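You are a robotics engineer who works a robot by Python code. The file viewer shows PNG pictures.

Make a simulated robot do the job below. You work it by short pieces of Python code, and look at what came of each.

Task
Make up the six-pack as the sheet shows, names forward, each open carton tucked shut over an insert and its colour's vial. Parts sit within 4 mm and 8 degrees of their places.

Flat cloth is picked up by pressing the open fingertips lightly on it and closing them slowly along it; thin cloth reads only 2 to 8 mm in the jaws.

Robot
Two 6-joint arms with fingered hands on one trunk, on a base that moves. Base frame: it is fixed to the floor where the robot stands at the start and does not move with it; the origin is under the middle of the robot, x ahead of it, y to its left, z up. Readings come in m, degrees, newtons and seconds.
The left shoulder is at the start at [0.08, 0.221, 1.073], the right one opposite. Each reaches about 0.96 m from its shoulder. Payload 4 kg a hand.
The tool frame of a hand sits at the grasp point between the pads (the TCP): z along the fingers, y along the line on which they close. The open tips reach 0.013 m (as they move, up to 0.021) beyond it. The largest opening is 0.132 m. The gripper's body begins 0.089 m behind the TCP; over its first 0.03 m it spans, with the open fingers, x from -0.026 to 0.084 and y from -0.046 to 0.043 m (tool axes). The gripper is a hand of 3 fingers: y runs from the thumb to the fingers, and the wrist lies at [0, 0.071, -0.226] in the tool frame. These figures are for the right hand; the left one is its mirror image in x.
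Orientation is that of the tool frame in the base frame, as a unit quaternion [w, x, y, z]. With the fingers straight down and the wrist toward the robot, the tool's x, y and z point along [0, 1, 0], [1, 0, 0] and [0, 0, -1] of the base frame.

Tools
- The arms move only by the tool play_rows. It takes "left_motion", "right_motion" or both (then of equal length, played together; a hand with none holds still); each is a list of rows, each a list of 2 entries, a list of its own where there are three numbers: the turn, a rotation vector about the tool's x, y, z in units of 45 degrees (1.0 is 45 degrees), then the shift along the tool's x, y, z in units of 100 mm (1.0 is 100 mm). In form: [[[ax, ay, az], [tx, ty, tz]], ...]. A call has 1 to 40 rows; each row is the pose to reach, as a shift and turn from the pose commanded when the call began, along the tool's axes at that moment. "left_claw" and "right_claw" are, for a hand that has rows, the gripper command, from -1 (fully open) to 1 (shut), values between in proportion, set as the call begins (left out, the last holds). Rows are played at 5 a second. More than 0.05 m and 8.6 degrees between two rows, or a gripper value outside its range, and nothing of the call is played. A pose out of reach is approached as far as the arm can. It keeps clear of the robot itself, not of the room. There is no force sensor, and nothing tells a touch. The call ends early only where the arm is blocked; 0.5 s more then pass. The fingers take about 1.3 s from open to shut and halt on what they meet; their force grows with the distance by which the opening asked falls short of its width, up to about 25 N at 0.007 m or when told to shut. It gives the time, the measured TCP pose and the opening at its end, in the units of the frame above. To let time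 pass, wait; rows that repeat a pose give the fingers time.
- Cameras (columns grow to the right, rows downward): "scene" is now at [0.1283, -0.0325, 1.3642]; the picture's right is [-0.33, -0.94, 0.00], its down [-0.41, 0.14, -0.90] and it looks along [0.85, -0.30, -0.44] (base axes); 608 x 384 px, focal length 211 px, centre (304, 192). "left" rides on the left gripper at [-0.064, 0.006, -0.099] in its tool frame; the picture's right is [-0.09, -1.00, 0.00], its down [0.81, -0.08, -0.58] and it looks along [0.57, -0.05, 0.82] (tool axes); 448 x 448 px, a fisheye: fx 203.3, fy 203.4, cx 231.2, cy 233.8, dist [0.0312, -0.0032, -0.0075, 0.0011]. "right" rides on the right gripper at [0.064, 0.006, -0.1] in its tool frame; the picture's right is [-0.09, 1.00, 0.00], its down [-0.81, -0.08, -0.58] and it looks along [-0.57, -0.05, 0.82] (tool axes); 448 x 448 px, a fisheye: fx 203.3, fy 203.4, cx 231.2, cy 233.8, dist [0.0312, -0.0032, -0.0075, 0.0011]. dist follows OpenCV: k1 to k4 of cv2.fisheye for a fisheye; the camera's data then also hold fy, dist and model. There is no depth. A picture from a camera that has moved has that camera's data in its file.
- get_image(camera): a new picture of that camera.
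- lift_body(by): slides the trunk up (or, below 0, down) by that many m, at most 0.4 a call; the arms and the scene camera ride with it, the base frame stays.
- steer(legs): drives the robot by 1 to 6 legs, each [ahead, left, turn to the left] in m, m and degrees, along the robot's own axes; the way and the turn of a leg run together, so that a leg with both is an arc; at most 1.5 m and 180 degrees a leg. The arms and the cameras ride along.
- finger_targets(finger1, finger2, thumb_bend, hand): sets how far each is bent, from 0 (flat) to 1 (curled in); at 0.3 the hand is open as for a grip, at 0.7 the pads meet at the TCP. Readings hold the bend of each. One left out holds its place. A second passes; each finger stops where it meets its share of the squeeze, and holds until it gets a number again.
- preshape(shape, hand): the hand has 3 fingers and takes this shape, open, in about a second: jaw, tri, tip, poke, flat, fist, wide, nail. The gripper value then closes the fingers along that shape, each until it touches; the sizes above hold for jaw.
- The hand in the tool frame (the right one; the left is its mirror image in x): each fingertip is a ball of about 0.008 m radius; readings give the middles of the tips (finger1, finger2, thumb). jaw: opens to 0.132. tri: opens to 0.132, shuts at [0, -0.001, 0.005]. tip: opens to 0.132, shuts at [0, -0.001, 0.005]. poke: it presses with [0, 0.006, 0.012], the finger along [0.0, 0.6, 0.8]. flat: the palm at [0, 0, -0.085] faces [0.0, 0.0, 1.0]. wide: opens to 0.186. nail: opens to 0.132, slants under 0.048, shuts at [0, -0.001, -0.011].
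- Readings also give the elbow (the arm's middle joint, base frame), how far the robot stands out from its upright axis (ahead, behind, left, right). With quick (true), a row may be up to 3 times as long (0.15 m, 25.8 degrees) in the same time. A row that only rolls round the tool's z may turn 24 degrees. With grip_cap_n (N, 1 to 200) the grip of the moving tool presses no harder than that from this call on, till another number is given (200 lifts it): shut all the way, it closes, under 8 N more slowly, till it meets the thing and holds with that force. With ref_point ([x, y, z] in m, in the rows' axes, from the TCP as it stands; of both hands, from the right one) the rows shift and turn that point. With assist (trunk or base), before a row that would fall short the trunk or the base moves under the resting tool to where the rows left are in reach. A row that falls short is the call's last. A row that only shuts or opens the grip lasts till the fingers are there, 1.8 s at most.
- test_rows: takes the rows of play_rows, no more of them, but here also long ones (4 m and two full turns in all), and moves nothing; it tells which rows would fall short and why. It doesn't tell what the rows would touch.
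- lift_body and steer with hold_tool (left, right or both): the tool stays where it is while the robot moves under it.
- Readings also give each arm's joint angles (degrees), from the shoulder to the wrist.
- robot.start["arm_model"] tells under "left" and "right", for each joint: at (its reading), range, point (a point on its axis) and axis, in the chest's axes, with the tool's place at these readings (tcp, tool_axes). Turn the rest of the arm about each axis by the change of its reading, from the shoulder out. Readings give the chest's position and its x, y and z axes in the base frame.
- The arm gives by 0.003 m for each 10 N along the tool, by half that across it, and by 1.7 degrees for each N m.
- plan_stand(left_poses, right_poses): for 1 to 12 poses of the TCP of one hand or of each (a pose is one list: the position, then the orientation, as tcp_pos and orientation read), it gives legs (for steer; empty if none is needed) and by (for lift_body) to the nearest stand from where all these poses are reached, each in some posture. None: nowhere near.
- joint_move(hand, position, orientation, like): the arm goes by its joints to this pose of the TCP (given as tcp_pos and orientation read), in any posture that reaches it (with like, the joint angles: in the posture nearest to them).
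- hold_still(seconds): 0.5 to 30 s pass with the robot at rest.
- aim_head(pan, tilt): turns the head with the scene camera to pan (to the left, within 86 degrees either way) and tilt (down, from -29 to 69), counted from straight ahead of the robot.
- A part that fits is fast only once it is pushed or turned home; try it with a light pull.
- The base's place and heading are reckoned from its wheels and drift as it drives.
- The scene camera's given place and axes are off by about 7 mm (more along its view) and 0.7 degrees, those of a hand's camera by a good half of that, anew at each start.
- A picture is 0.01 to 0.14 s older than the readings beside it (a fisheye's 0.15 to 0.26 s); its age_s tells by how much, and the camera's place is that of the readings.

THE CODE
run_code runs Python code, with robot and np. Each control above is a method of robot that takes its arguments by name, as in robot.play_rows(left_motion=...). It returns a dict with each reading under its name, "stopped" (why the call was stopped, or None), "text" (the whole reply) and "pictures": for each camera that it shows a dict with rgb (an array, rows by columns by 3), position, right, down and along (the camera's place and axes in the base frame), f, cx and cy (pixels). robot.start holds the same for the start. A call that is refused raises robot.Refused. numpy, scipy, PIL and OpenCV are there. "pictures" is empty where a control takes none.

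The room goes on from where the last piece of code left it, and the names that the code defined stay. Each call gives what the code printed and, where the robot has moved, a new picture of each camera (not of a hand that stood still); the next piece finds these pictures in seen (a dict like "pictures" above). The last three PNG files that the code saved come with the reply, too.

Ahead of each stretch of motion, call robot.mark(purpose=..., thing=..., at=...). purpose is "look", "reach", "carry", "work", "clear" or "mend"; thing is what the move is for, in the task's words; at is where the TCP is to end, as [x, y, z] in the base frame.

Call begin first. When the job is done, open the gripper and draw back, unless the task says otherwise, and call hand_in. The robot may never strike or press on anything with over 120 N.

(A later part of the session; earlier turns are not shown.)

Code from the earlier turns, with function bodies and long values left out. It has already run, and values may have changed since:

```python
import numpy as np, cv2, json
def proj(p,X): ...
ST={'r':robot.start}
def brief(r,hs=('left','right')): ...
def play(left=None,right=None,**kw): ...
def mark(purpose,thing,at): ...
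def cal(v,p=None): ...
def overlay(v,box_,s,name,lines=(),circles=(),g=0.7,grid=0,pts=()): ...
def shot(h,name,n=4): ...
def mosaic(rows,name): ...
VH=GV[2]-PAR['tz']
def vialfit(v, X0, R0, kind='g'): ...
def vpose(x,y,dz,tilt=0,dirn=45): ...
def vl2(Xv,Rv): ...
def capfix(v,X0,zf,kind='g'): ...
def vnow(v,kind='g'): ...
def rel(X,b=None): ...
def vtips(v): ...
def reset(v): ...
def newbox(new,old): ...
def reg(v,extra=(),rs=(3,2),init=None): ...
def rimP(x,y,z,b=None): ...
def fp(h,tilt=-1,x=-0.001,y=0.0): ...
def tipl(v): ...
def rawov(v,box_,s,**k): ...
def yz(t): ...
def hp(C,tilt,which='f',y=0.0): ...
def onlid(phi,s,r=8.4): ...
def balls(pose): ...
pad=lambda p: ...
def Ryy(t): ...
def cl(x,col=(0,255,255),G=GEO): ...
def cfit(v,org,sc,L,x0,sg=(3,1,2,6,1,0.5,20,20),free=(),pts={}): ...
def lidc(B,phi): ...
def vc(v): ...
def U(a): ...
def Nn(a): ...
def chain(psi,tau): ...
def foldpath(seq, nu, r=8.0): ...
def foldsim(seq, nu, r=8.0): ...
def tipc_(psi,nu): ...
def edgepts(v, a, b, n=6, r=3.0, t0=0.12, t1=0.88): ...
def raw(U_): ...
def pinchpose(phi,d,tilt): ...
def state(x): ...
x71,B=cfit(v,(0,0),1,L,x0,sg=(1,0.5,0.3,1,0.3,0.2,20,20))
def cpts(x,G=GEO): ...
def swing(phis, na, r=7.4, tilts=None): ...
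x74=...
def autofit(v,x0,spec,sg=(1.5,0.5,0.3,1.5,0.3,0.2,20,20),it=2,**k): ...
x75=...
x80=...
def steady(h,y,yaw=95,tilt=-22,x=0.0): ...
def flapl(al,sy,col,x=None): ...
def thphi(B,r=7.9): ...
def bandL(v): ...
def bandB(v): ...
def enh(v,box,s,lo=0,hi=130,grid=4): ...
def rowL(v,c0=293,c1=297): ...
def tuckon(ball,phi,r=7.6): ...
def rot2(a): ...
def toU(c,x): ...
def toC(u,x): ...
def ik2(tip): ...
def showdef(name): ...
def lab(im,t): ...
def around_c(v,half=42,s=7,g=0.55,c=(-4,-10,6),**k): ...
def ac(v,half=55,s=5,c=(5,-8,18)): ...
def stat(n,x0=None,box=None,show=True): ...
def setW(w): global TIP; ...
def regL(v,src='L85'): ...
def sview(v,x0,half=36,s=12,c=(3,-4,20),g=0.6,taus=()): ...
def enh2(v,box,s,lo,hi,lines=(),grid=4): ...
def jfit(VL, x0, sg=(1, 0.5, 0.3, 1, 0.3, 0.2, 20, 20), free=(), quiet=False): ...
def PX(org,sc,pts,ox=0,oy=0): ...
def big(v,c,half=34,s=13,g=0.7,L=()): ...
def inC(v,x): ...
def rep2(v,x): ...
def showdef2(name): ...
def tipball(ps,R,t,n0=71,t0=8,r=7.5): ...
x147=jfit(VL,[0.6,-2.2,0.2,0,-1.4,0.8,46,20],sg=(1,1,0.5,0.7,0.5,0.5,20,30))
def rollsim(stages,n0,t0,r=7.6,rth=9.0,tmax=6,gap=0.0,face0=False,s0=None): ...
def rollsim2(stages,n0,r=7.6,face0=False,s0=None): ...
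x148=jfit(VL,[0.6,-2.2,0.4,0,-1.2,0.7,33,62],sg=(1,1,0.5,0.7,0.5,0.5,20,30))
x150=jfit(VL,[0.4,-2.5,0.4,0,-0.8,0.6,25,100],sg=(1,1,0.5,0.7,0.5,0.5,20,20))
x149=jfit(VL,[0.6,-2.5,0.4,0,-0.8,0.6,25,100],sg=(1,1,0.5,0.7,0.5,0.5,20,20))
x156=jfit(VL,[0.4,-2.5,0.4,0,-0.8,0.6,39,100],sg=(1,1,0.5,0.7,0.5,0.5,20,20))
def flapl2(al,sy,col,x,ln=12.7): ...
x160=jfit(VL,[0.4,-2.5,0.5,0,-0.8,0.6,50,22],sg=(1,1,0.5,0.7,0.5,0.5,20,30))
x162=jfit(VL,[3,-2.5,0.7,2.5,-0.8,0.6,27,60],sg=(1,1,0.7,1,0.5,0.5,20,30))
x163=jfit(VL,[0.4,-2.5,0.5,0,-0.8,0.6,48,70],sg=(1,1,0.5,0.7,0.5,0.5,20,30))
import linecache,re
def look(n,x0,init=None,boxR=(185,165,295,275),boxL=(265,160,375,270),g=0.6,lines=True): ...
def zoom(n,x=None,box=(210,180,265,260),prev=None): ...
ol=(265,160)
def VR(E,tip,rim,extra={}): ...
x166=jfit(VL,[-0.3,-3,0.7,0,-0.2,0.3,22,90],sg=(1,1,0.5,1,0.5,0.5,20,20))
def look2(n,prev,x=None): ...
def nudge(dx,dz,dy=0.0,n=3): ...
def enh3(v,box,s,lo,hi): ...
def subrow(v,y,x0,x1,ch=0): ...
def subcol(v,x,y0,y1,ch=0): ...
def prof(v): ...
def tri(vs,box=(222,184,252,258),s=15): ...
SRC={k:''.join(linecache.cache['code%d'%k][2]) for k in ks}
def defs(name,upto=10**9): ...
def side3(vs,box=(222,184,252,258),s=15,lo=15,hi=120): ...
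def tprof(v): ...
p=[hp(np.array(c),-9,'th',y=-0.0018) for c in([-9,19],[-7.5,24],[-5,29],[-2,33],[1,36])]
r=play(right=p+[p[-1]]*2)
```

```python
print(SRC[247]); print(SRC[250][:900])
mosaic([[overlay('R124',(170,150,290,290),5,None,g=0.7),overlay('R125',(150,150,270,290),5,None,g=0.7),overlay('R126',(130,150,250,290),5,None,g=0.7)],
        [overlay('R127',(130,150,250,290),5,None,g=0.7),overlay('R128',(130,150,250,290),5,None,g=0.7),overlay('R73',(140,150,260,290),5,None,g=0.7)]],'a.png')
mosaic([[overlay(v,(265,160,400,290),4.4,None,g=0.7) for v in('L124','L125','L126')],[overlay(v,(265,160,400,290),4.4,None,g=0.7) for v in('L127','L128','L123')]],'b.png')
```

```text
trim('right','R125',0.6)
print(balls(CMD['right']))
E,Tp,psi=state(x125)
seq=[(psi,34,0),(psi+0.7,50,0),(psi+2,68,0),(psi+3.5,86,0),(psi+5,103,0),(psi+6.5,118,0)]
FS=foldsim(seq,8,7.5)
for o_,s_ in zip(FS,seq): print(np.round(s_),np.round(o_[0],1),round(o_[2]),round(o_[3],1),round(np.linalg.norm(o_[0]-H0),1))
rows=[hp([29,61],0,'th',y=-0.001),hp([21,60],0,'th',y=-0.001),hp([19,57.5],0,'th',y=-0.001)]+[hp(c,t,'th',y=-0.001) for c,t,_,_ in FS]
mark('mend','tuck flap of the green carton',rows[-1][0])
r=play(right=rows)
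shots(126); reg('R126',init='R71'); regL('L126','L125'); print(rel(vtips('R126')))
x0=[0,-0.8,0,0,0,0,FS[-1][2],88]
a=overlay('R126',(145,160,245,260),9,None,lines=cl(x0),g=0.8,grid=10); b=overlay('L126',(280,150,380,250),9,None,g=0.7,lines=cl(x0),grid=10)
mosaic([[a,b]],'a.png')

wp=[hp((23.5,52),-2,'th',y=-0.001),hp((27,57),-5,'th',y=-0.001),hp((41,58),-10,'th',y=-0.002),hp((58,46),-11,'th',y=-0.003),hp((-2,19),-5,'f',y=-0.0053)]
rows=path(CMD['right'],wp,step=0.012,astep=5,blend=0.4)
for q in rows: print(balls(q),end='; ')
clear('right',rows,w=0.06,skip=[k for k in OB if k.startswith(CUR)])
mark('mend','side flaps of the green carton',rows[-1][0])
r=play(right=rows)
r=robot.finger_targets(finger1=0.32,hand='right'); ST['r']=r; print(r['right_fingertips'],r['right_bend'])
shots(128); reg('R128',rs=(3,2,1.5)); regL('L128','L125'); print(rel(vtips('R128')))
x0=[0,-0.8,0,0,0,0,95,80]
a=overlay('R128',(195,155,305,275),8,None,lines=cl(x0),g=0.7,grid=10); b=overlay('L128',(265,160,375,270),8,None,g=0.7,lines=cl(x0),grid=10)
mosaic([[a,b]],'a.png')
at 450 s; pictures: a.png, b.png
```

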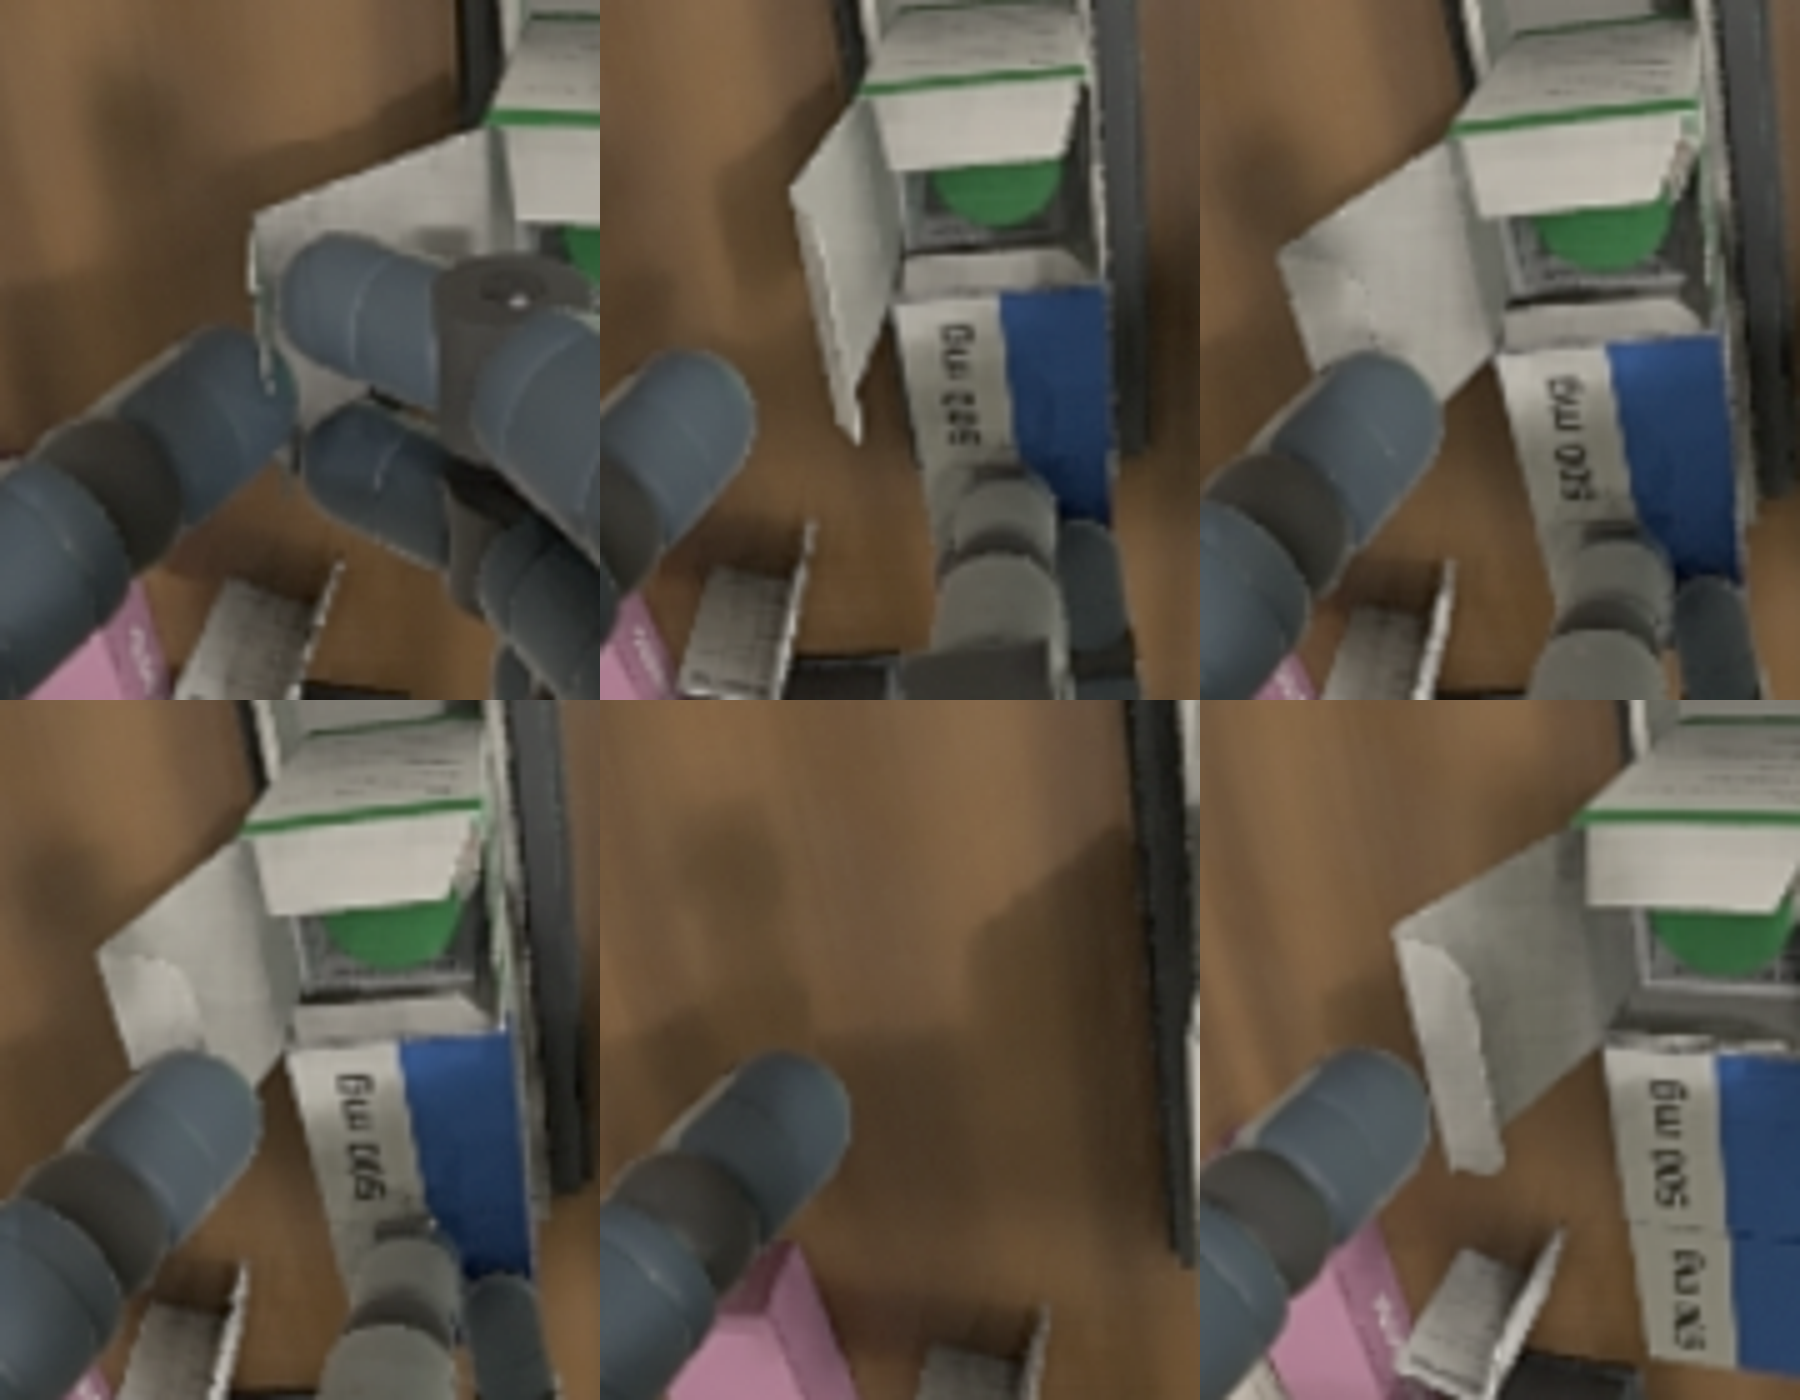

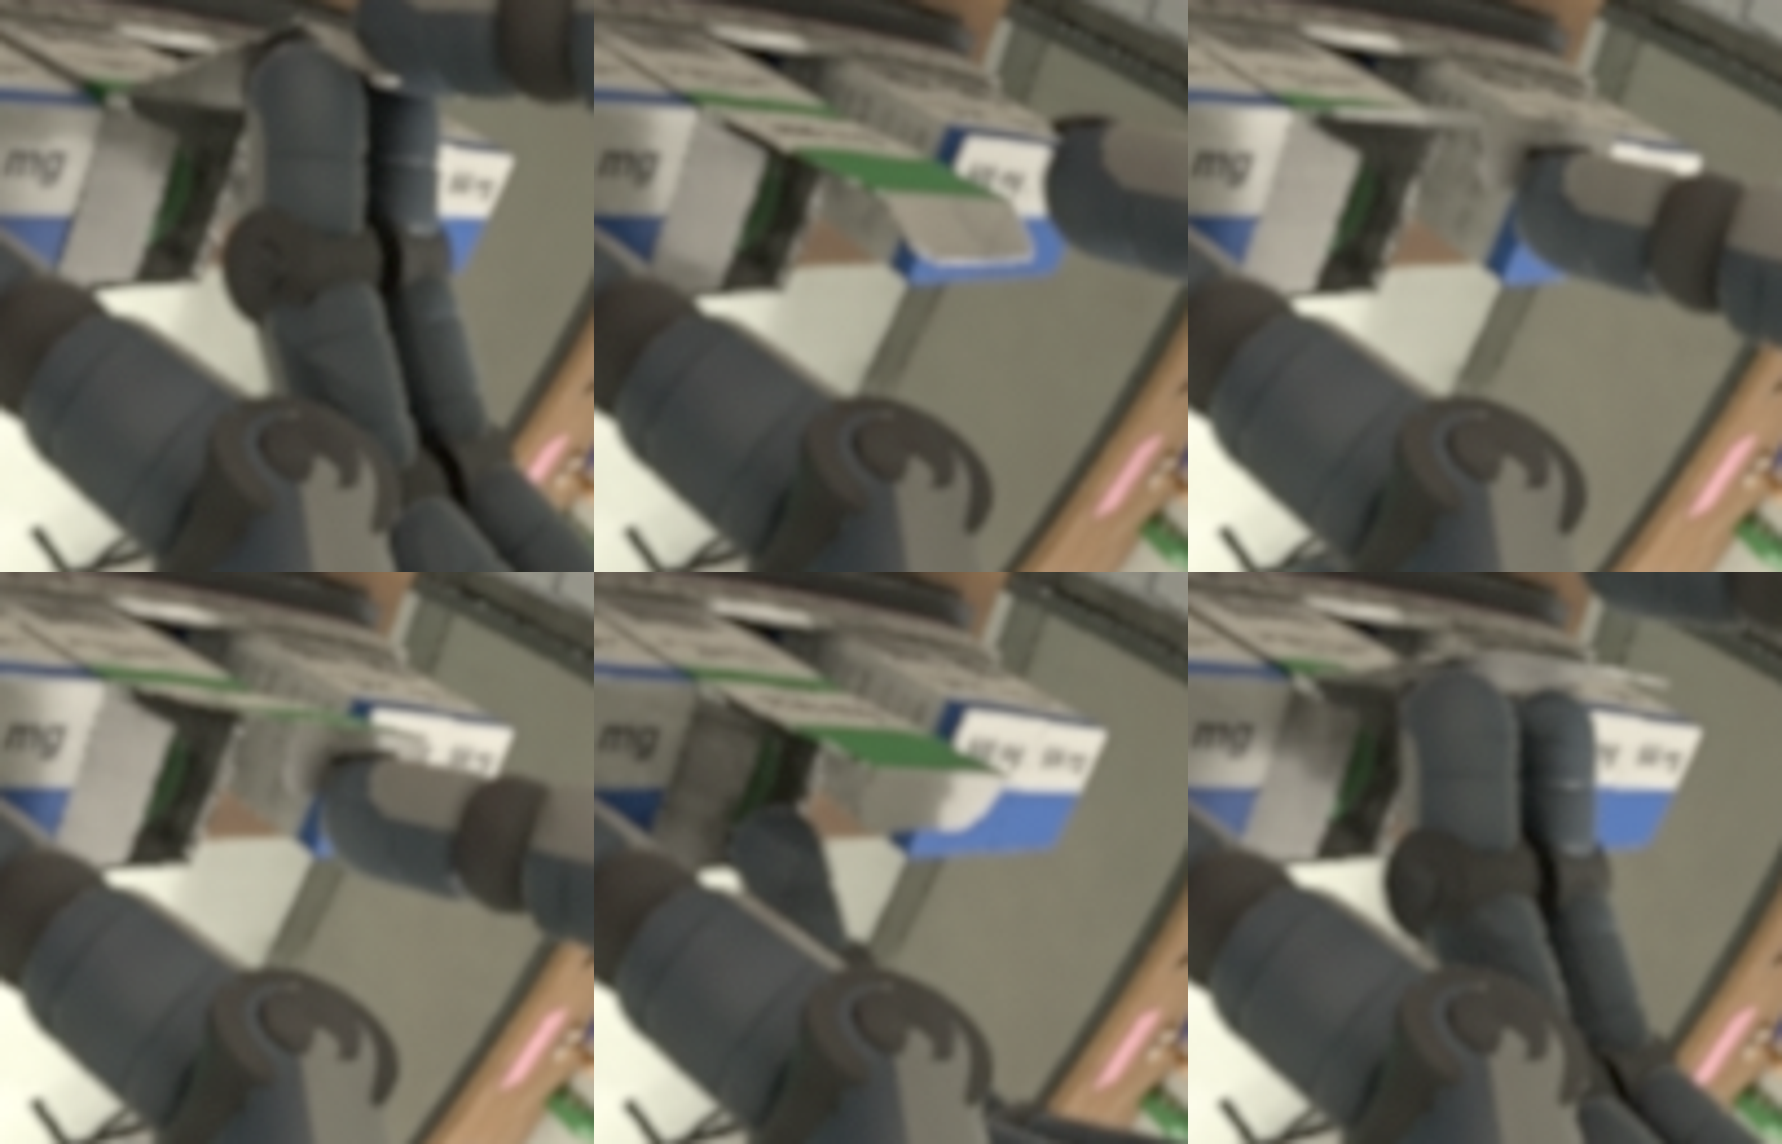

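```python
shot('right','R195b',n=16)
for k in range(300,318):
    if 'x156' in SRC[k] and 'jfit' in SRC[k]: print(k,SRC[k][:1200])
print(rel(cal('R156')['position']),rel(cal('R195')['position']))
x195=np.r_[-0.9,-3,0.8,0,0,0,38.5,99]
def cb(v,x,h=42):
    P=cpts(x)[0]; u=proj(cal(v),(P['eL']+P['eR'])/2)[0]; return (int(u[0])-22,int(u[1])-h,int(u[0])+30,int(u[1])+h-8)
b1=cb('R156',x156); b2=cb('R195',x195); print(b1,b2)
mosaic([[overlay('R156',b1,12,None,g=0.7,grid=10),overlay('R195',b2,12,None,g=0.7,grid=10)]],'a.png')
```

```text
311 o=(160,150); ol=(265,160)
VL={'R156':{'BRT-FRT':PX(o,8,[(120,270),(300,257),(470,243)]),'hR-hL':PX(o,8,[(100,340),(130,460),(155,560)]),'eL-eR':PX(o,8,[(328,370),(340,450),(355,530),(402,750)]),'hR-eR':PX(o,8,[(130,290),(220,320),(315,352)]),'FRT-FLT':PX(o,8,[(490,270),(505,400),(522,550)]),'tL-tR':PX(o,8,[(432,420),(442,500),(460,620)])},
    'L156':{'eL-eR':PX(ol,8,[(1190,592),(1260,588)],880),'hL-eL':PX(ol,8,[(1100,230),(1128,400),(1150,540)],880),'hR-hL':PX(ol,8,[(1130,195),(1330,218)],880),'hR-eR':PX(ol,8,[(1374,260),(1390,400),(1400,500)],880)}}
x156=jfit(VL,[0.4,-2.5,0.4,0,-0.8,0.6,39,100],sg=(1,1,0.5,0.7,0.5,0.5,20,20)); rep2('R156',x156)
o=(175,160)
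VL={'R154':{'BRT-FRT':PX(o,8,[(120,262),(330,249),(540,239)]),'hR-hL':PX(o,8,[(82,310),(100,390),(115,450)]),'eL-eR':PX(o,8,[(513,340),(526,540),(541,730)]),'hR-eR':PX(o,8,[(130,276),(290,297),(490,320)]),'hL-eL':PX(o,8,[(250,685),(400,717),(520,747)]),'FRT-FLT':PX(o,8,[(570,260),(576,420),(583,600)]),'tL-tR':PX(o,8,[(552,380),(556,500),(561,620)])},
    'L154':{'eL-eR':PX(ol,8,[(1180,580),(1250,575),(1310,569)],880),'hL-eL':PX(ol,8,[(1090,230),(1075,400),(1072,500)],880),'hR-hL':PX(ol,8,[(1130,195),(1250,208)],880),'hR-eR':PX(
[-46.9 -68.3 129.8] [-38.6 -68.4 132.3]
(182, 178, 234, 254) (202, 174, 254, 250)
at 450 s; pictures: a.png
```

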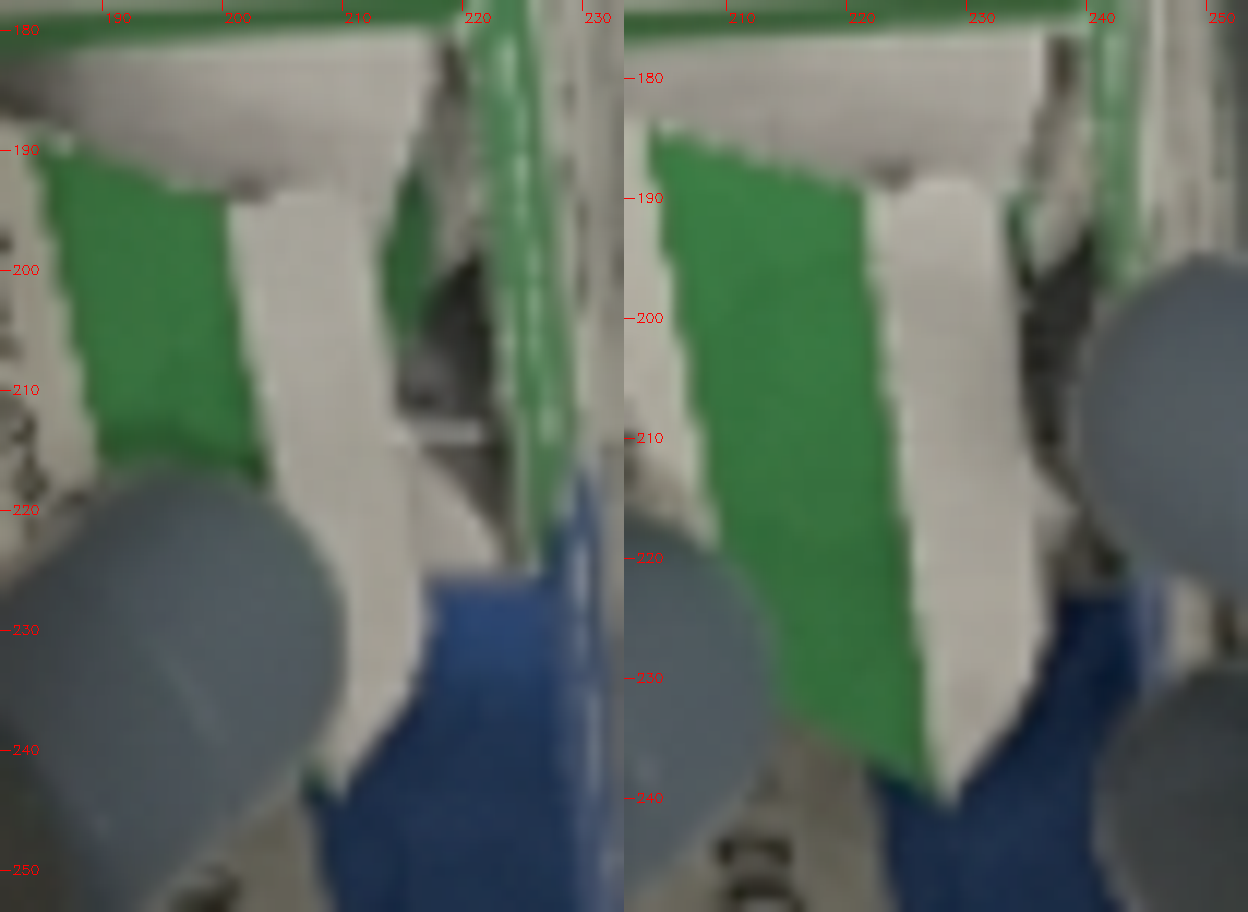

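```python
def width_model(v,x,y):
    P=cpts(x)[0]; out=[]
    for a,b in(('eR','eL'),('tR','tL')):
        u=proj(cal(v),np.linspace(P[a],P[b],20)); out.append(np.interp(y,u[:,1],u[:,0]))
    return out[1]-out[0]
def width_meas(v,ys,xe,xt):
    return np.mean([subrow(v,y,*xt)-subrow(v,y,*xe) for y in ys])
for v,x,ys,xe,xt in(('R156',x156,range(203,209),(199,206),(211,217)),('R195',x195,range(201,208),(220,227),(231,237))):
    print(v,round(width_meas(v,ys,xe,xt),2),[(t,round(width_model(v,np.r_[x[:7],t],205),2)) for t in(96,99,102,105)],x[6])
o=(170,150)
VL={'R195':{'BRT-FRT':PX(o,8,[(200,229),(380,219),(540,209)]),'hR-hL':PX(o,8,[(155,270),(178,380),(203,500)]),'eL-eR':PX(o,8,[(418,335),(436,520),(458,690)]),'hR-eR':PX(o,8,[(200,251),(280,278),(400,318)]),'hL-eL':PX(o,8,[(370,668),(440,708)]),'tL-tR':PX(o,8,[(515,380),(521,450),(543,600)])},
    'L195':{'eL-eR':PX(ol,8,[(1230,622),(1280,616),(1330,610)],880),'hL-eL':PX(ol,8,[(1110,280),(1132,430),(1150,550)],880),'hR-hL':PX(ol,8,[(1130,217),(1330,237)],880),'hR-eR':PX(ol,8,[(1380,270),(1400,420)],880)}}
x195=jfit(VL,[-1.5,-3,0.4,0,-0.8,0.6,39,100],sg=(1,1,0.5,0.7,0.5,0.5,20,20)); rep2('R195',x195)
```

```text
R156 11.81 [(96, np.float64(14.01)), (99, np.float64(13.34)), (102, np.float64(12.63)), (105, np.float64(11.9))] 37.64223646962199
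R195 11.03 [(96, np.float64(13.02)), (99, np.float64(12.32)), (102, np.float64(11.59)), (105, np.float64(10.83))] 38.5
dx=-1.4(0.2) dy=-3.5(0.2) dz=2.5(0.3) pitch=-0.2(0.7) yaw=0.0(0.4) roll=0.3(0.4) phi=38.5(0.8) tau=101.9(1.5) {}
balls [[-27.4, -10.6, 28.6], [-27.8, 14.3, 28.3], [3.5, 1.9, 34.8]] E [-10.3  23.2] tip [-15.6  12.7] psi 20.0 tipdist [np.float64(19.8), np.float64(19.8)] along/normal [[2.9, 17.7], [3.3, 17.9]] thumb n 17.6
at 450 s; pictures: none, as the robot has not moved
```

```python
def bx(v,x,h=50):
    P=cpts(x)[0]; u=proj(cal(v),(P['eL']+P['eR'])/2)[0]; return (int(u[0])-30,int(u[1])-h,int(u[0])+45,int(u[1])+h-20)
rows_=[]
for grp in((('R71',x71),('R72',x72),('R73',x73)),(('R74',x74),('R75',x75),('R80',x80))):
    rows_.append([overlay(v,bx(v,x),8,None,g=0.75,lines=[l for t,c in((85,(255,0,0)),(105,(0,0,255))) for l in [(cpts(np.r_[x[:7],t])[0]['tL'],cpts(np.r_[x[:7],t])[0]['tR'],c)]]+[(cpts(x)[0]['eL'],cpts(x)[0]['eR'],(0,255,255))]) for v,x in grp])
mosaic(rows_,'a.png')
```

```text
at 450 s; pictures: a.png
```

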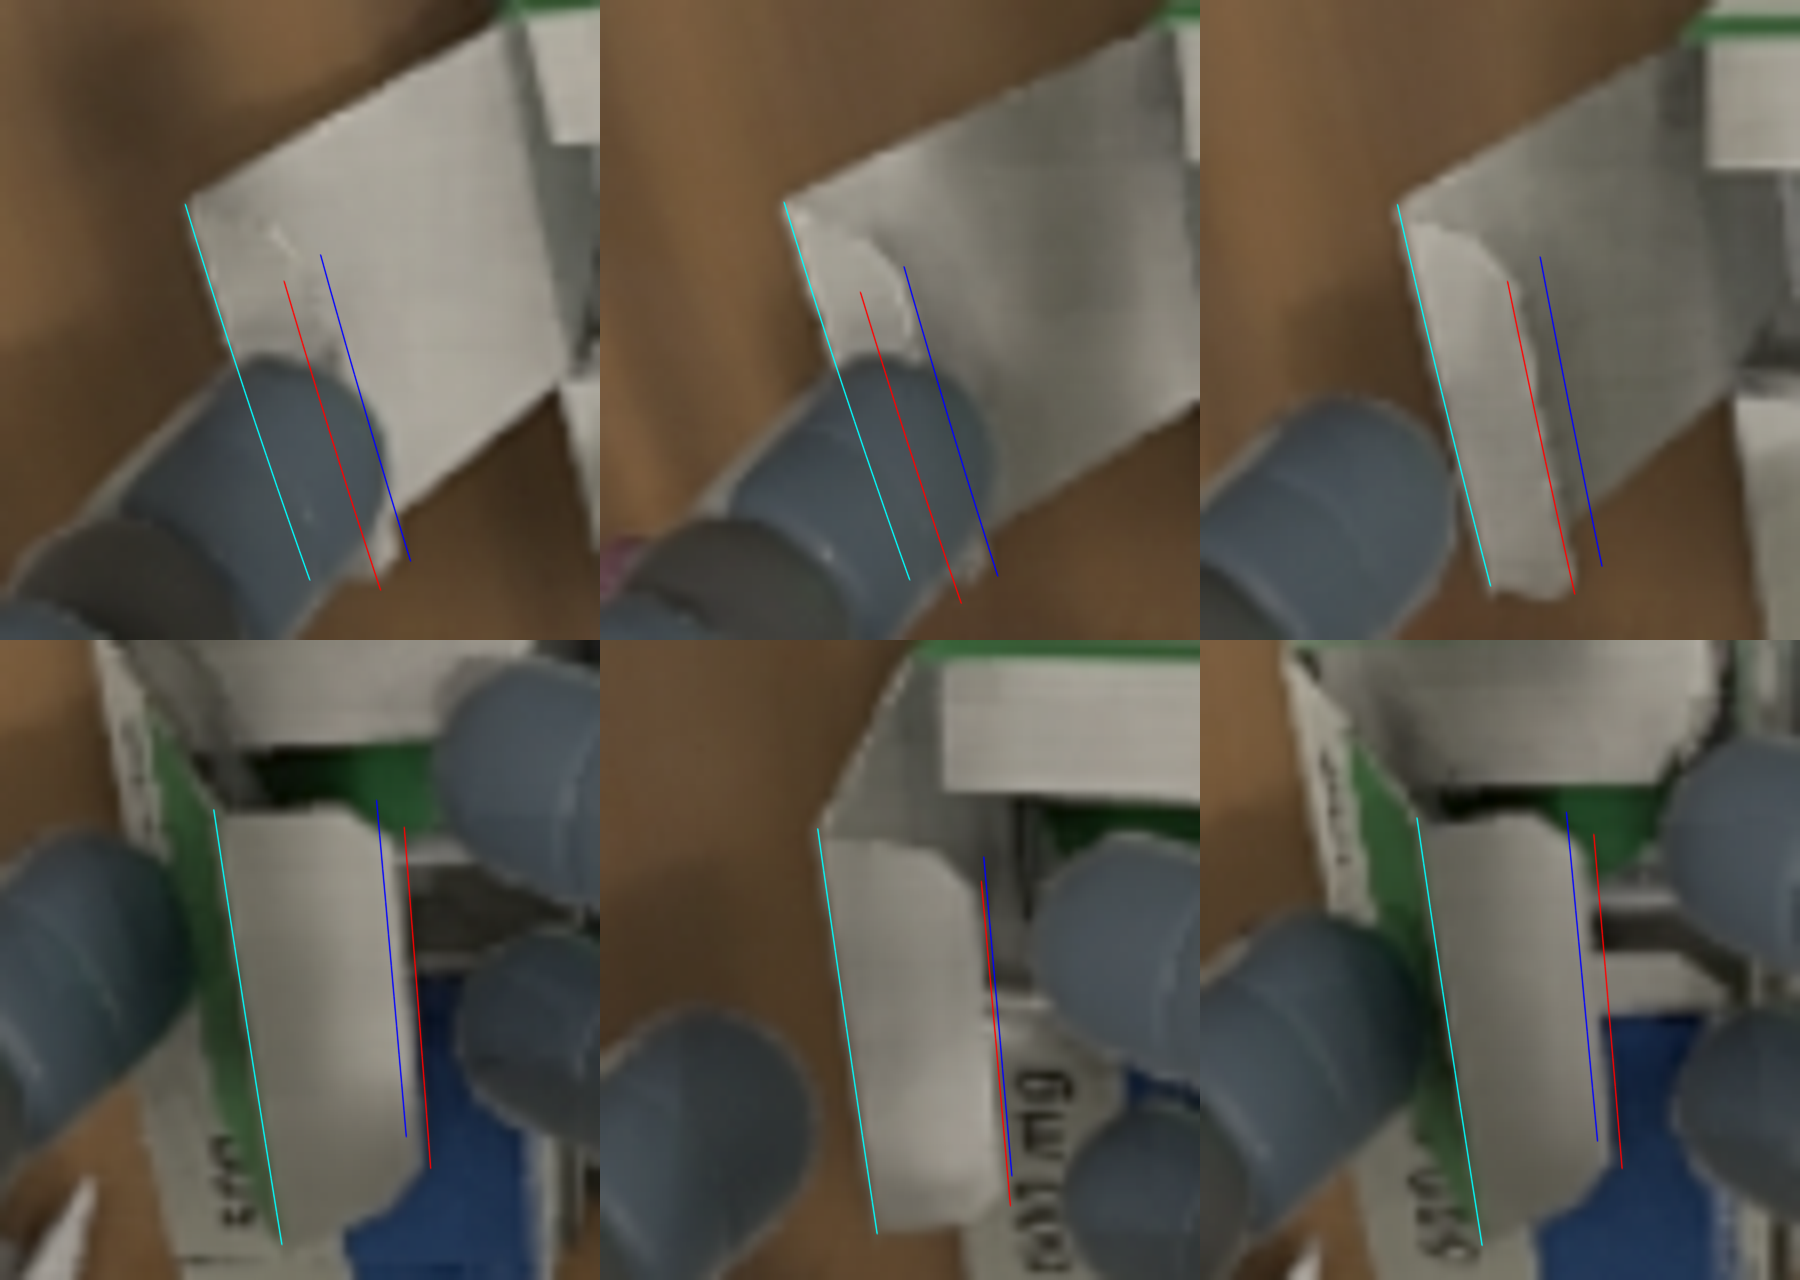

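```python
rows_=[]
x159=np.r_[x160[:6],40,30]
for grp in((('R147',x147),('R148',x148),('R149',x149)),(('R150',x150),('R162',x162),('R163',x163))):
    rows_.append([overlay(v,bx(v,x),8,None,g=0.75,lines=[(cpts(x)[0]['tL'],cpts(x)[0]['tR'],(255,0,0)),(cpts(np.r_[x[:7],100])[0]['tL'],cpts(np.r_[x[:7],100])[0]['tR'],(0,0,255)),(cpts(x)[0]['eL'],cpts(x)[0]['eR'],(0,255,255))]) for v,x in grp])
mosaic(rows_,'a.png')
for k in range(278,318):
    s=SRC[k]
    L_=[l[:210] for l in s.split('\n') if l and (re.search(r'play\(|grip\(|finger_targets|W_=|seq=|RS=|look\(|^p=|offc?=|hold_still',l)) and not l.startswith('    ')]
    if L_: print('---',k); print('\n'.join(L_))
```

```text
--- 278
off=np.array([-1.0,0.2])
W_=[((-30,11),-14),((-28.3,11),-21),((-25.5,10.8),-26),((-22.5,11),-27),((-19.8,14.8),-26.5),((-16.8,19),-25.5),((-13.3,22.5),-24.5),((-9,25),-24),((-5,25.5),-24),((-3.8,21),-24.5),((-4.3,15),-25),((-5.5,11.3),
p=[hp(np.array(c)-off,t,'f',y=-0.0012) for c,t in W_]
r=play(right=p,right_claw=claw(0.015),grip_cap_n=200)
look(143,[0,-1.5,0,0,0,0,60,102],'R138',boxR=(195,160,305,270))
--- 283
off=np.array([-0.3,0.2])
W_=[((-6.8,9.7),-23.5),((-9.3,9.6),-21.5),((-12,9.9),-20),((-14.5,10.6),-18.5),((-17,11.4),-17.5),((-19.5,12),-17)]
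p=[hp(np.array(c)-off,t,'f',y=-0.0009) for c,t in W_]
r=play(right=p+[p[-1]],right_claw=claw(0.0085))
look(144,[-6,-1.5,1.7,-5,0,0,48,80],'R143',boxR=(180,160,290,270))
--- 290
W_=[((-25,13),-17),((-29.5,14.5),-17),((-34,17),-16.5),((-36.5,23),-16),((-35,29),-16),((-32.5,32),-16)]
p=[hp(np.array(c),t,'f',y=-0.0012) for c,t in W_]
r=play(right=p,right_claw=claw(0.018),grip_cap_n=200)
look(145,[0,-1.5,0,0,0,0,39,28],'R144',boxR=(170,150,280,260))
--- 295
W_=[((-29,37.5),-10),((-24.5,43),-3),((-20,46.5),3.5),(c,8)]
p=[hp(np.array(c_),t,'f',y=y_) for (c_,t),y_ in zip(W_,(-0.0015,-0.0019,-0.0022,-0.0023))]
r=play(right=p)
look(146,x145,'R145',boxR=(185,150,295,260))
--- 296
W_=[(tipball(ps0,R0+2,8),8),(tipball(ps0,R0,8),8),(tipball(ps0-3,R0-1.2,7),7),(tipball(ps0-7,R0-1.8,5),5)]
p=[hp(c_-offt(t),t,'f',y=-0.0026) for c_,t in W_]
r=play(right=p)
look(147,np.r_[x146[:6],ps0-7,3],'R146',boxR=(185,150,295,260))
--- 298
RS=rollsim([(46,29),(45,45),(42.5,60),(39,72),(35,80),(31,86),(27.5,89),(24.5,91),(22,94),(20,97),(18,99)],69,5)
--- 299
RS=rollsim2([(46,29,5),(45,45,4),(42.5,60,2.5),(39,72,0.5),(35,80,-2),(31,86,-4.5),(27.5,91,-7),(24.5,96,-9),(22,100,-10.5),(20,101,-11),(18,101,-11),(16,101,-10)],69)
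offc=np.array([-20.2,37.1])-balls(CMD['right'])[0]; print(offc)
p=[hp(c-offc-np.array([-0.05,-0.06])*(5-t),t,'f',y=-0.003) for c,t in RS[:4]]
r=play(right=p)
look(148,[0.8,-2.5,0.6,-0.5,-1.2,0.7,35,80],'R147',boxR=(180,160,290,270))
--- 301
RS=rollsim2([(33,63,-2),(31,72,-6),(28.5,81,-10),(26,89,-13.5),(24,95,-16),(22.5,98,-17)],60,face0=True,s0=9.3)
p=[hp(c-(np.array([-0.8,1.6])+np.array([-0.4,-0.6])*(-2-t)/15),t,'f',y=-0.0031) for c,t in RS]
r=play(right=p)
look(149,[0.4,-2.7,0.6,-0.3,-0.8,0.6,22.5,98],'R148',boxR=(185,160,295,270))
--- 303
W_=[((-23.85+0.3,10.0),-17),((-24.24+0.5,8.2),-17),((-24.5+0.5,6.9),-16.5),((-24.6+0.4,6.2),-16)]
p=[hp(c0+np.array(c)-a0,t,'f',y=-0.0029) for c,t in W_]
r=play(right=p)
look(150,[0.9,-2.2,0.6,0,-0.8,0.8,16,100],'R149',boxR=(185,160,295,270))
--- 305
p=[hp(c0+np.array(c),t,'f',y=-0.0029) for c,t in (((0,0),-14),((0,0),-12),((0,-0.2),-10.5),((0,-0.3),-9.7))]
r=play(right=p)
look(151,[0.5,-2.5,0.7,0,-0.8,0.8,17,101],'R150',boxR=(180,160,290,270))
--- 306
p=[hp(c0+np.array(c),t,'f',y=-0.0025) for c,t in (((-0.3,-0.3),-8.7),((-0.55,-0.6),-7.7),((-0.8,-0.8),-6.8))]
r=play(right=p)
look(152,[0.5,-2.5,0.7,0,-0.8,0.8,14,101],'R151',boxR=(180,160,290,270))
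--- 307
r=robot.finger_targets(finger1=0.61,finger2=0.61,hand='right'); ST['r']=r; brief(r,['right'])
look(153,[0.5,-2.5,0.7,0,-0.8,0.8,8,101],'R152',boxR=(175,160,285,270))
--- 308
p=[(P+np.array([0,0,d/1000]),T) for d in(-1.2,-2.0,-0.5,1.2,2.6)]
r=play(right=p)
look(154,[0.5,-2.3,0.5,0,-0.8,0.8,0,95],'R153',boxR=(175,160,285,270))
--- 309
off=np.array([1.0,2.0])
W_=[((6,15.8),-6.5),((-1,18.2),-6),((-8,19.5),-5.5),((-11.5,17),-5),((-12.5,13),-5),((-12.8,9),-5),((-12.8,6.3),-5),((-12.8,5.0),-5)]
p=[hp(np.array(c)-off,t,'th',y=-0.0022) for c,t in W_]
r=play(right=p)
r=robot.hold_still(seconds=5); ST['r']=r; brief(r,['right'])
look(155,[0.2,-2.3,0.3,0,-0.8,0.5,0,100],'R154',boxR=(155,160,265,270))
--- 310
W_=[((-12.6,9),-5),((-12.2,14),-5),((-11,21),-6),((-9,29),-7),((-7,35),-8)]
p=[hp(np.array(c)-off,t,'th',y=-0.0022) for c,t in W_]
r=play(right=p)
look(156,[0.4,-2.3,0.3,0,-0.8,0.5,25,100],'R155',boxR=(160,150,270,260))
--- 314
off=np.array([-1.0,0.2])
W_=[((-39,25.5),-14),((-33,19),-21),((-27.5,13),-26),((-22.5,11),-27),((-19.8,14.8),-26.5),((-16.8,19),-25.5),((-13.3,22.5),-24.5),((-9,25),-24),((-5,25.5),-24),((-3.8,21),-24.5),((-4.3,15),-25),((-5.5,11.3),-2
p=[hp(np.array(c)-off,t,'f',y=-0.002) for c,t in W_]
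r=play(right=p,right_claw=claw(0.015),grip_cap_n=200)
look(157,[0,-2.3,0,0,0,0,60,103],'R143',boxR=(195,160,305,270))
--- 315
off=np.array([0.0,0.0])
W_=[((-6.8,9.7),-23.5),((-9.3,9.6),-21.5),((-12,9.9),-20),((-14.5,10.6),-18.5)]
p=[hp(np.array(c)-off,t,'f',y=-0.0018) for c,t in W_]
r=play(right=p,right_claw=claw(0.0085))
look(158,[-3,-2.3,1,-3,0,0,45,90],'R157',boxR=(180,160,290,270))
--- 317
W_=[((-15,11),-19),((-14.5,11.5),-20),((-13,11.5),-20)]
p=[hp(np.array(c),t,'f',y=-0.0018) for c,t in W_]
r=play(right=p,right_claw=claw(0.02))
look(159,[0,-2.3,0.5,0,0,0,55,80],'R158',boxR=(185,160,295,270))
at 450 s; pictures: a.png
```

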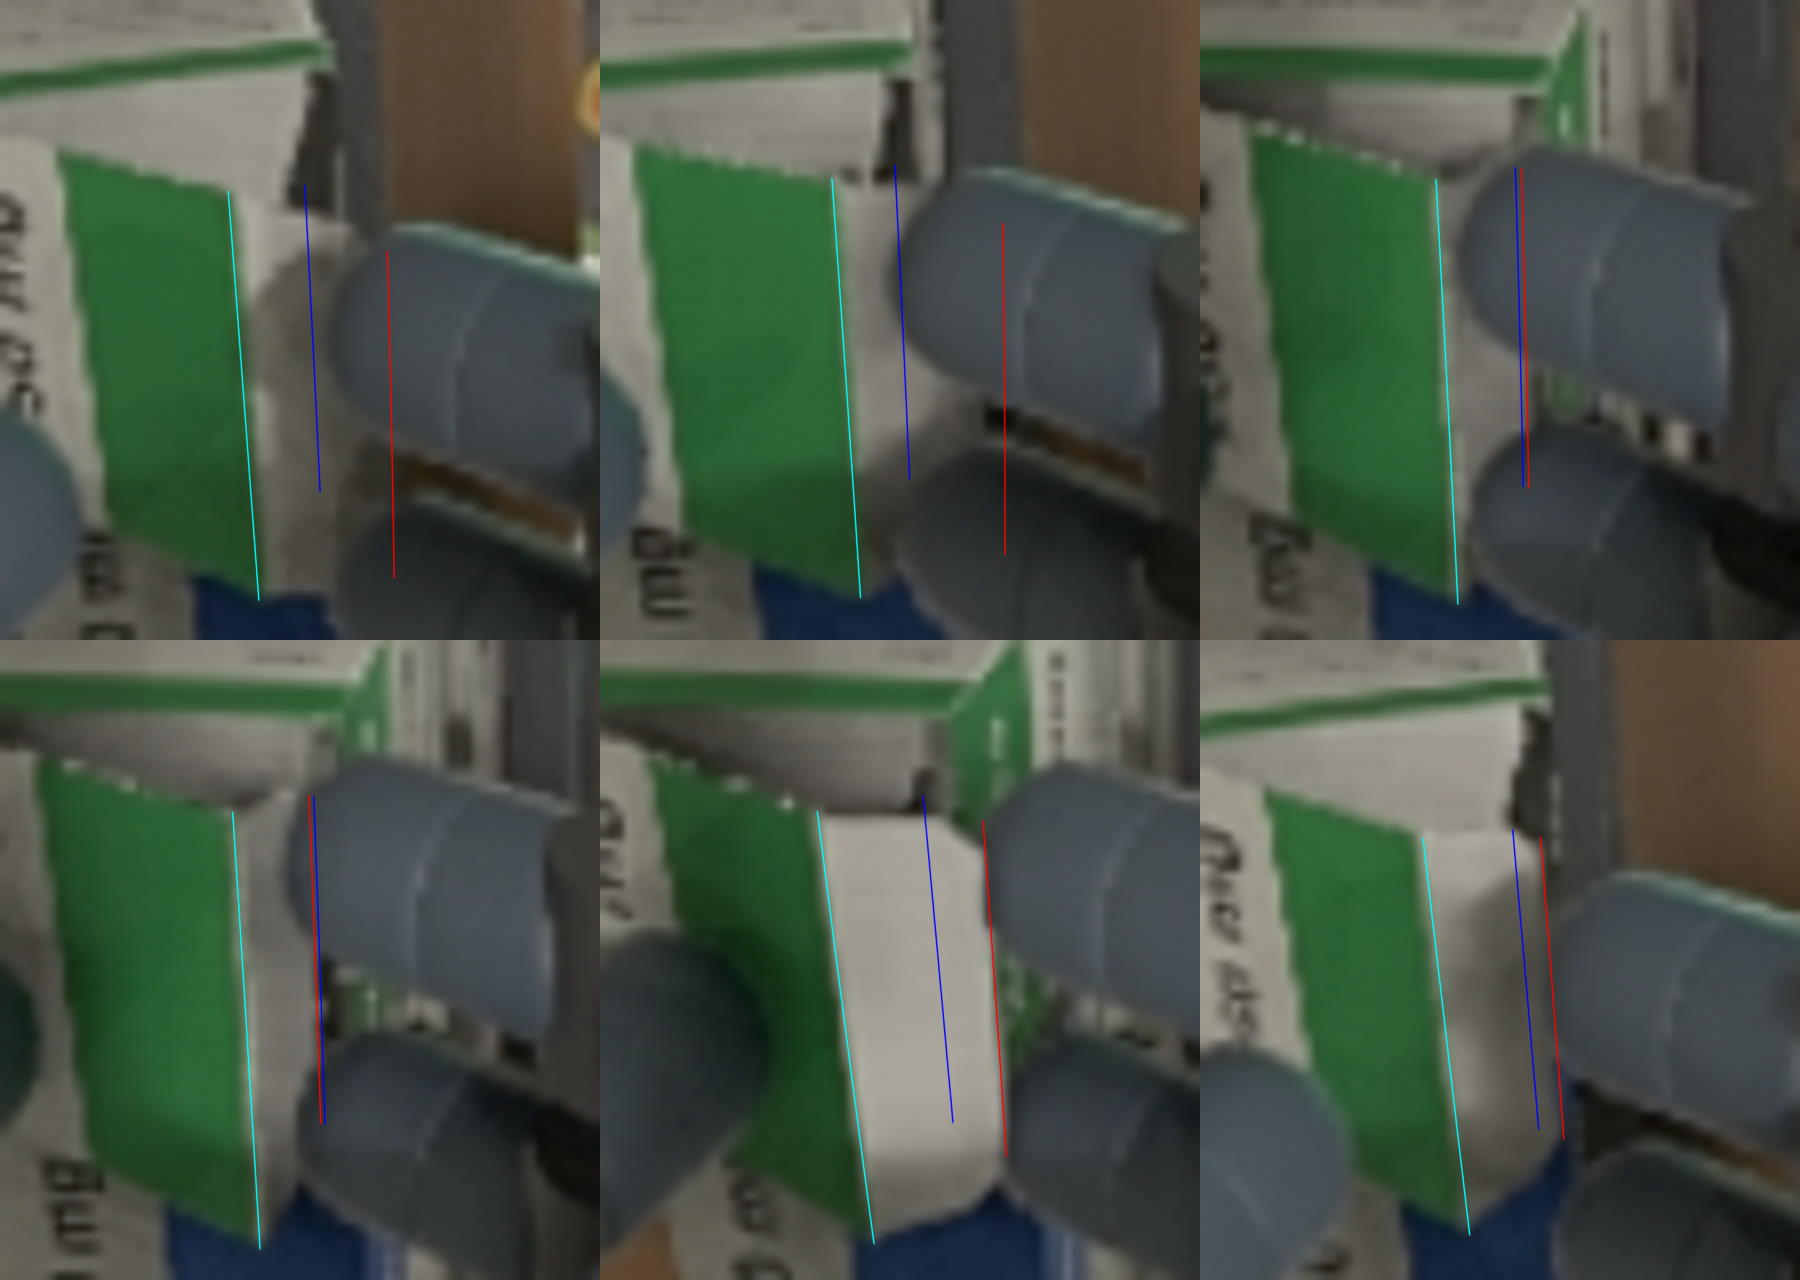

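```python
showdef2('il'); showdef2('vl2'); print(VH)
def inner(v,h=40,s=10):
    u=proj(cal(v),rimP(0,-0.002,-0.005))[0]; return (int(u[0])-h+8,int(u[1])-h+10,int(u[0])+h-8,int(u[1])+h-10)
vs=['R125','R126','R73','R128','R143','R65']
for v in vs: print(v,rel(cal(v)['position']),inner(v))
mosaic([[overlay(v,inner(v),10,None,g=0.6,grid=10) for v in vs[:3]],[overlay(v,inner(v),10,None,g=0.6,grid=10) for v in vs[3:]]],'a.png')
```

```text
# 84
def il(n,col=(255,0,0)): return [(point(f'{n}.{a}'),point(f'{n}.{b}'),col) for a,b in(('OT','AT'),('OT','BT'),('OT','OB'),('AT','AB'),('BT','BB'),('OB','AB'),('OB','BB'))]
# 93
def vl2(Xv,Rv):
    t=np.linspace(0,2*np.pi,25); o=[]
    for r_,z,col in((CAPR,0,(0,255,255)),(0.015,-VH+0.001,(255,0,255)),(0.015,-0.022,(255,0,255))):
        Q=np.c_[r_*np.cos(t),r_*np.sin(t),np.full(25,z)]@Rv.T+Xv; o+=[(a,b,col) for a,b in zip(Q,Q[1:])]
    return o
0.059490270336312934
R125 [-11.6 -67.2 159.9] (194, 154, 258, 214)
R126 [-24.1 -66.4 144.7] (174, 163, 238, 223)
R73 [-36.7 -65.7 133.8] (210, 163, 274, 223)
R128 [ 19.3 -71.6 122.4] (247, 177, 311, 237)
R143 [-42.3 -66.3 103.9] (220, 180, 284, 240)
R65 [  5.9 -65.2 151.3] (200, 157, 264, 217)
at 450 s; pictures: a.png
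```

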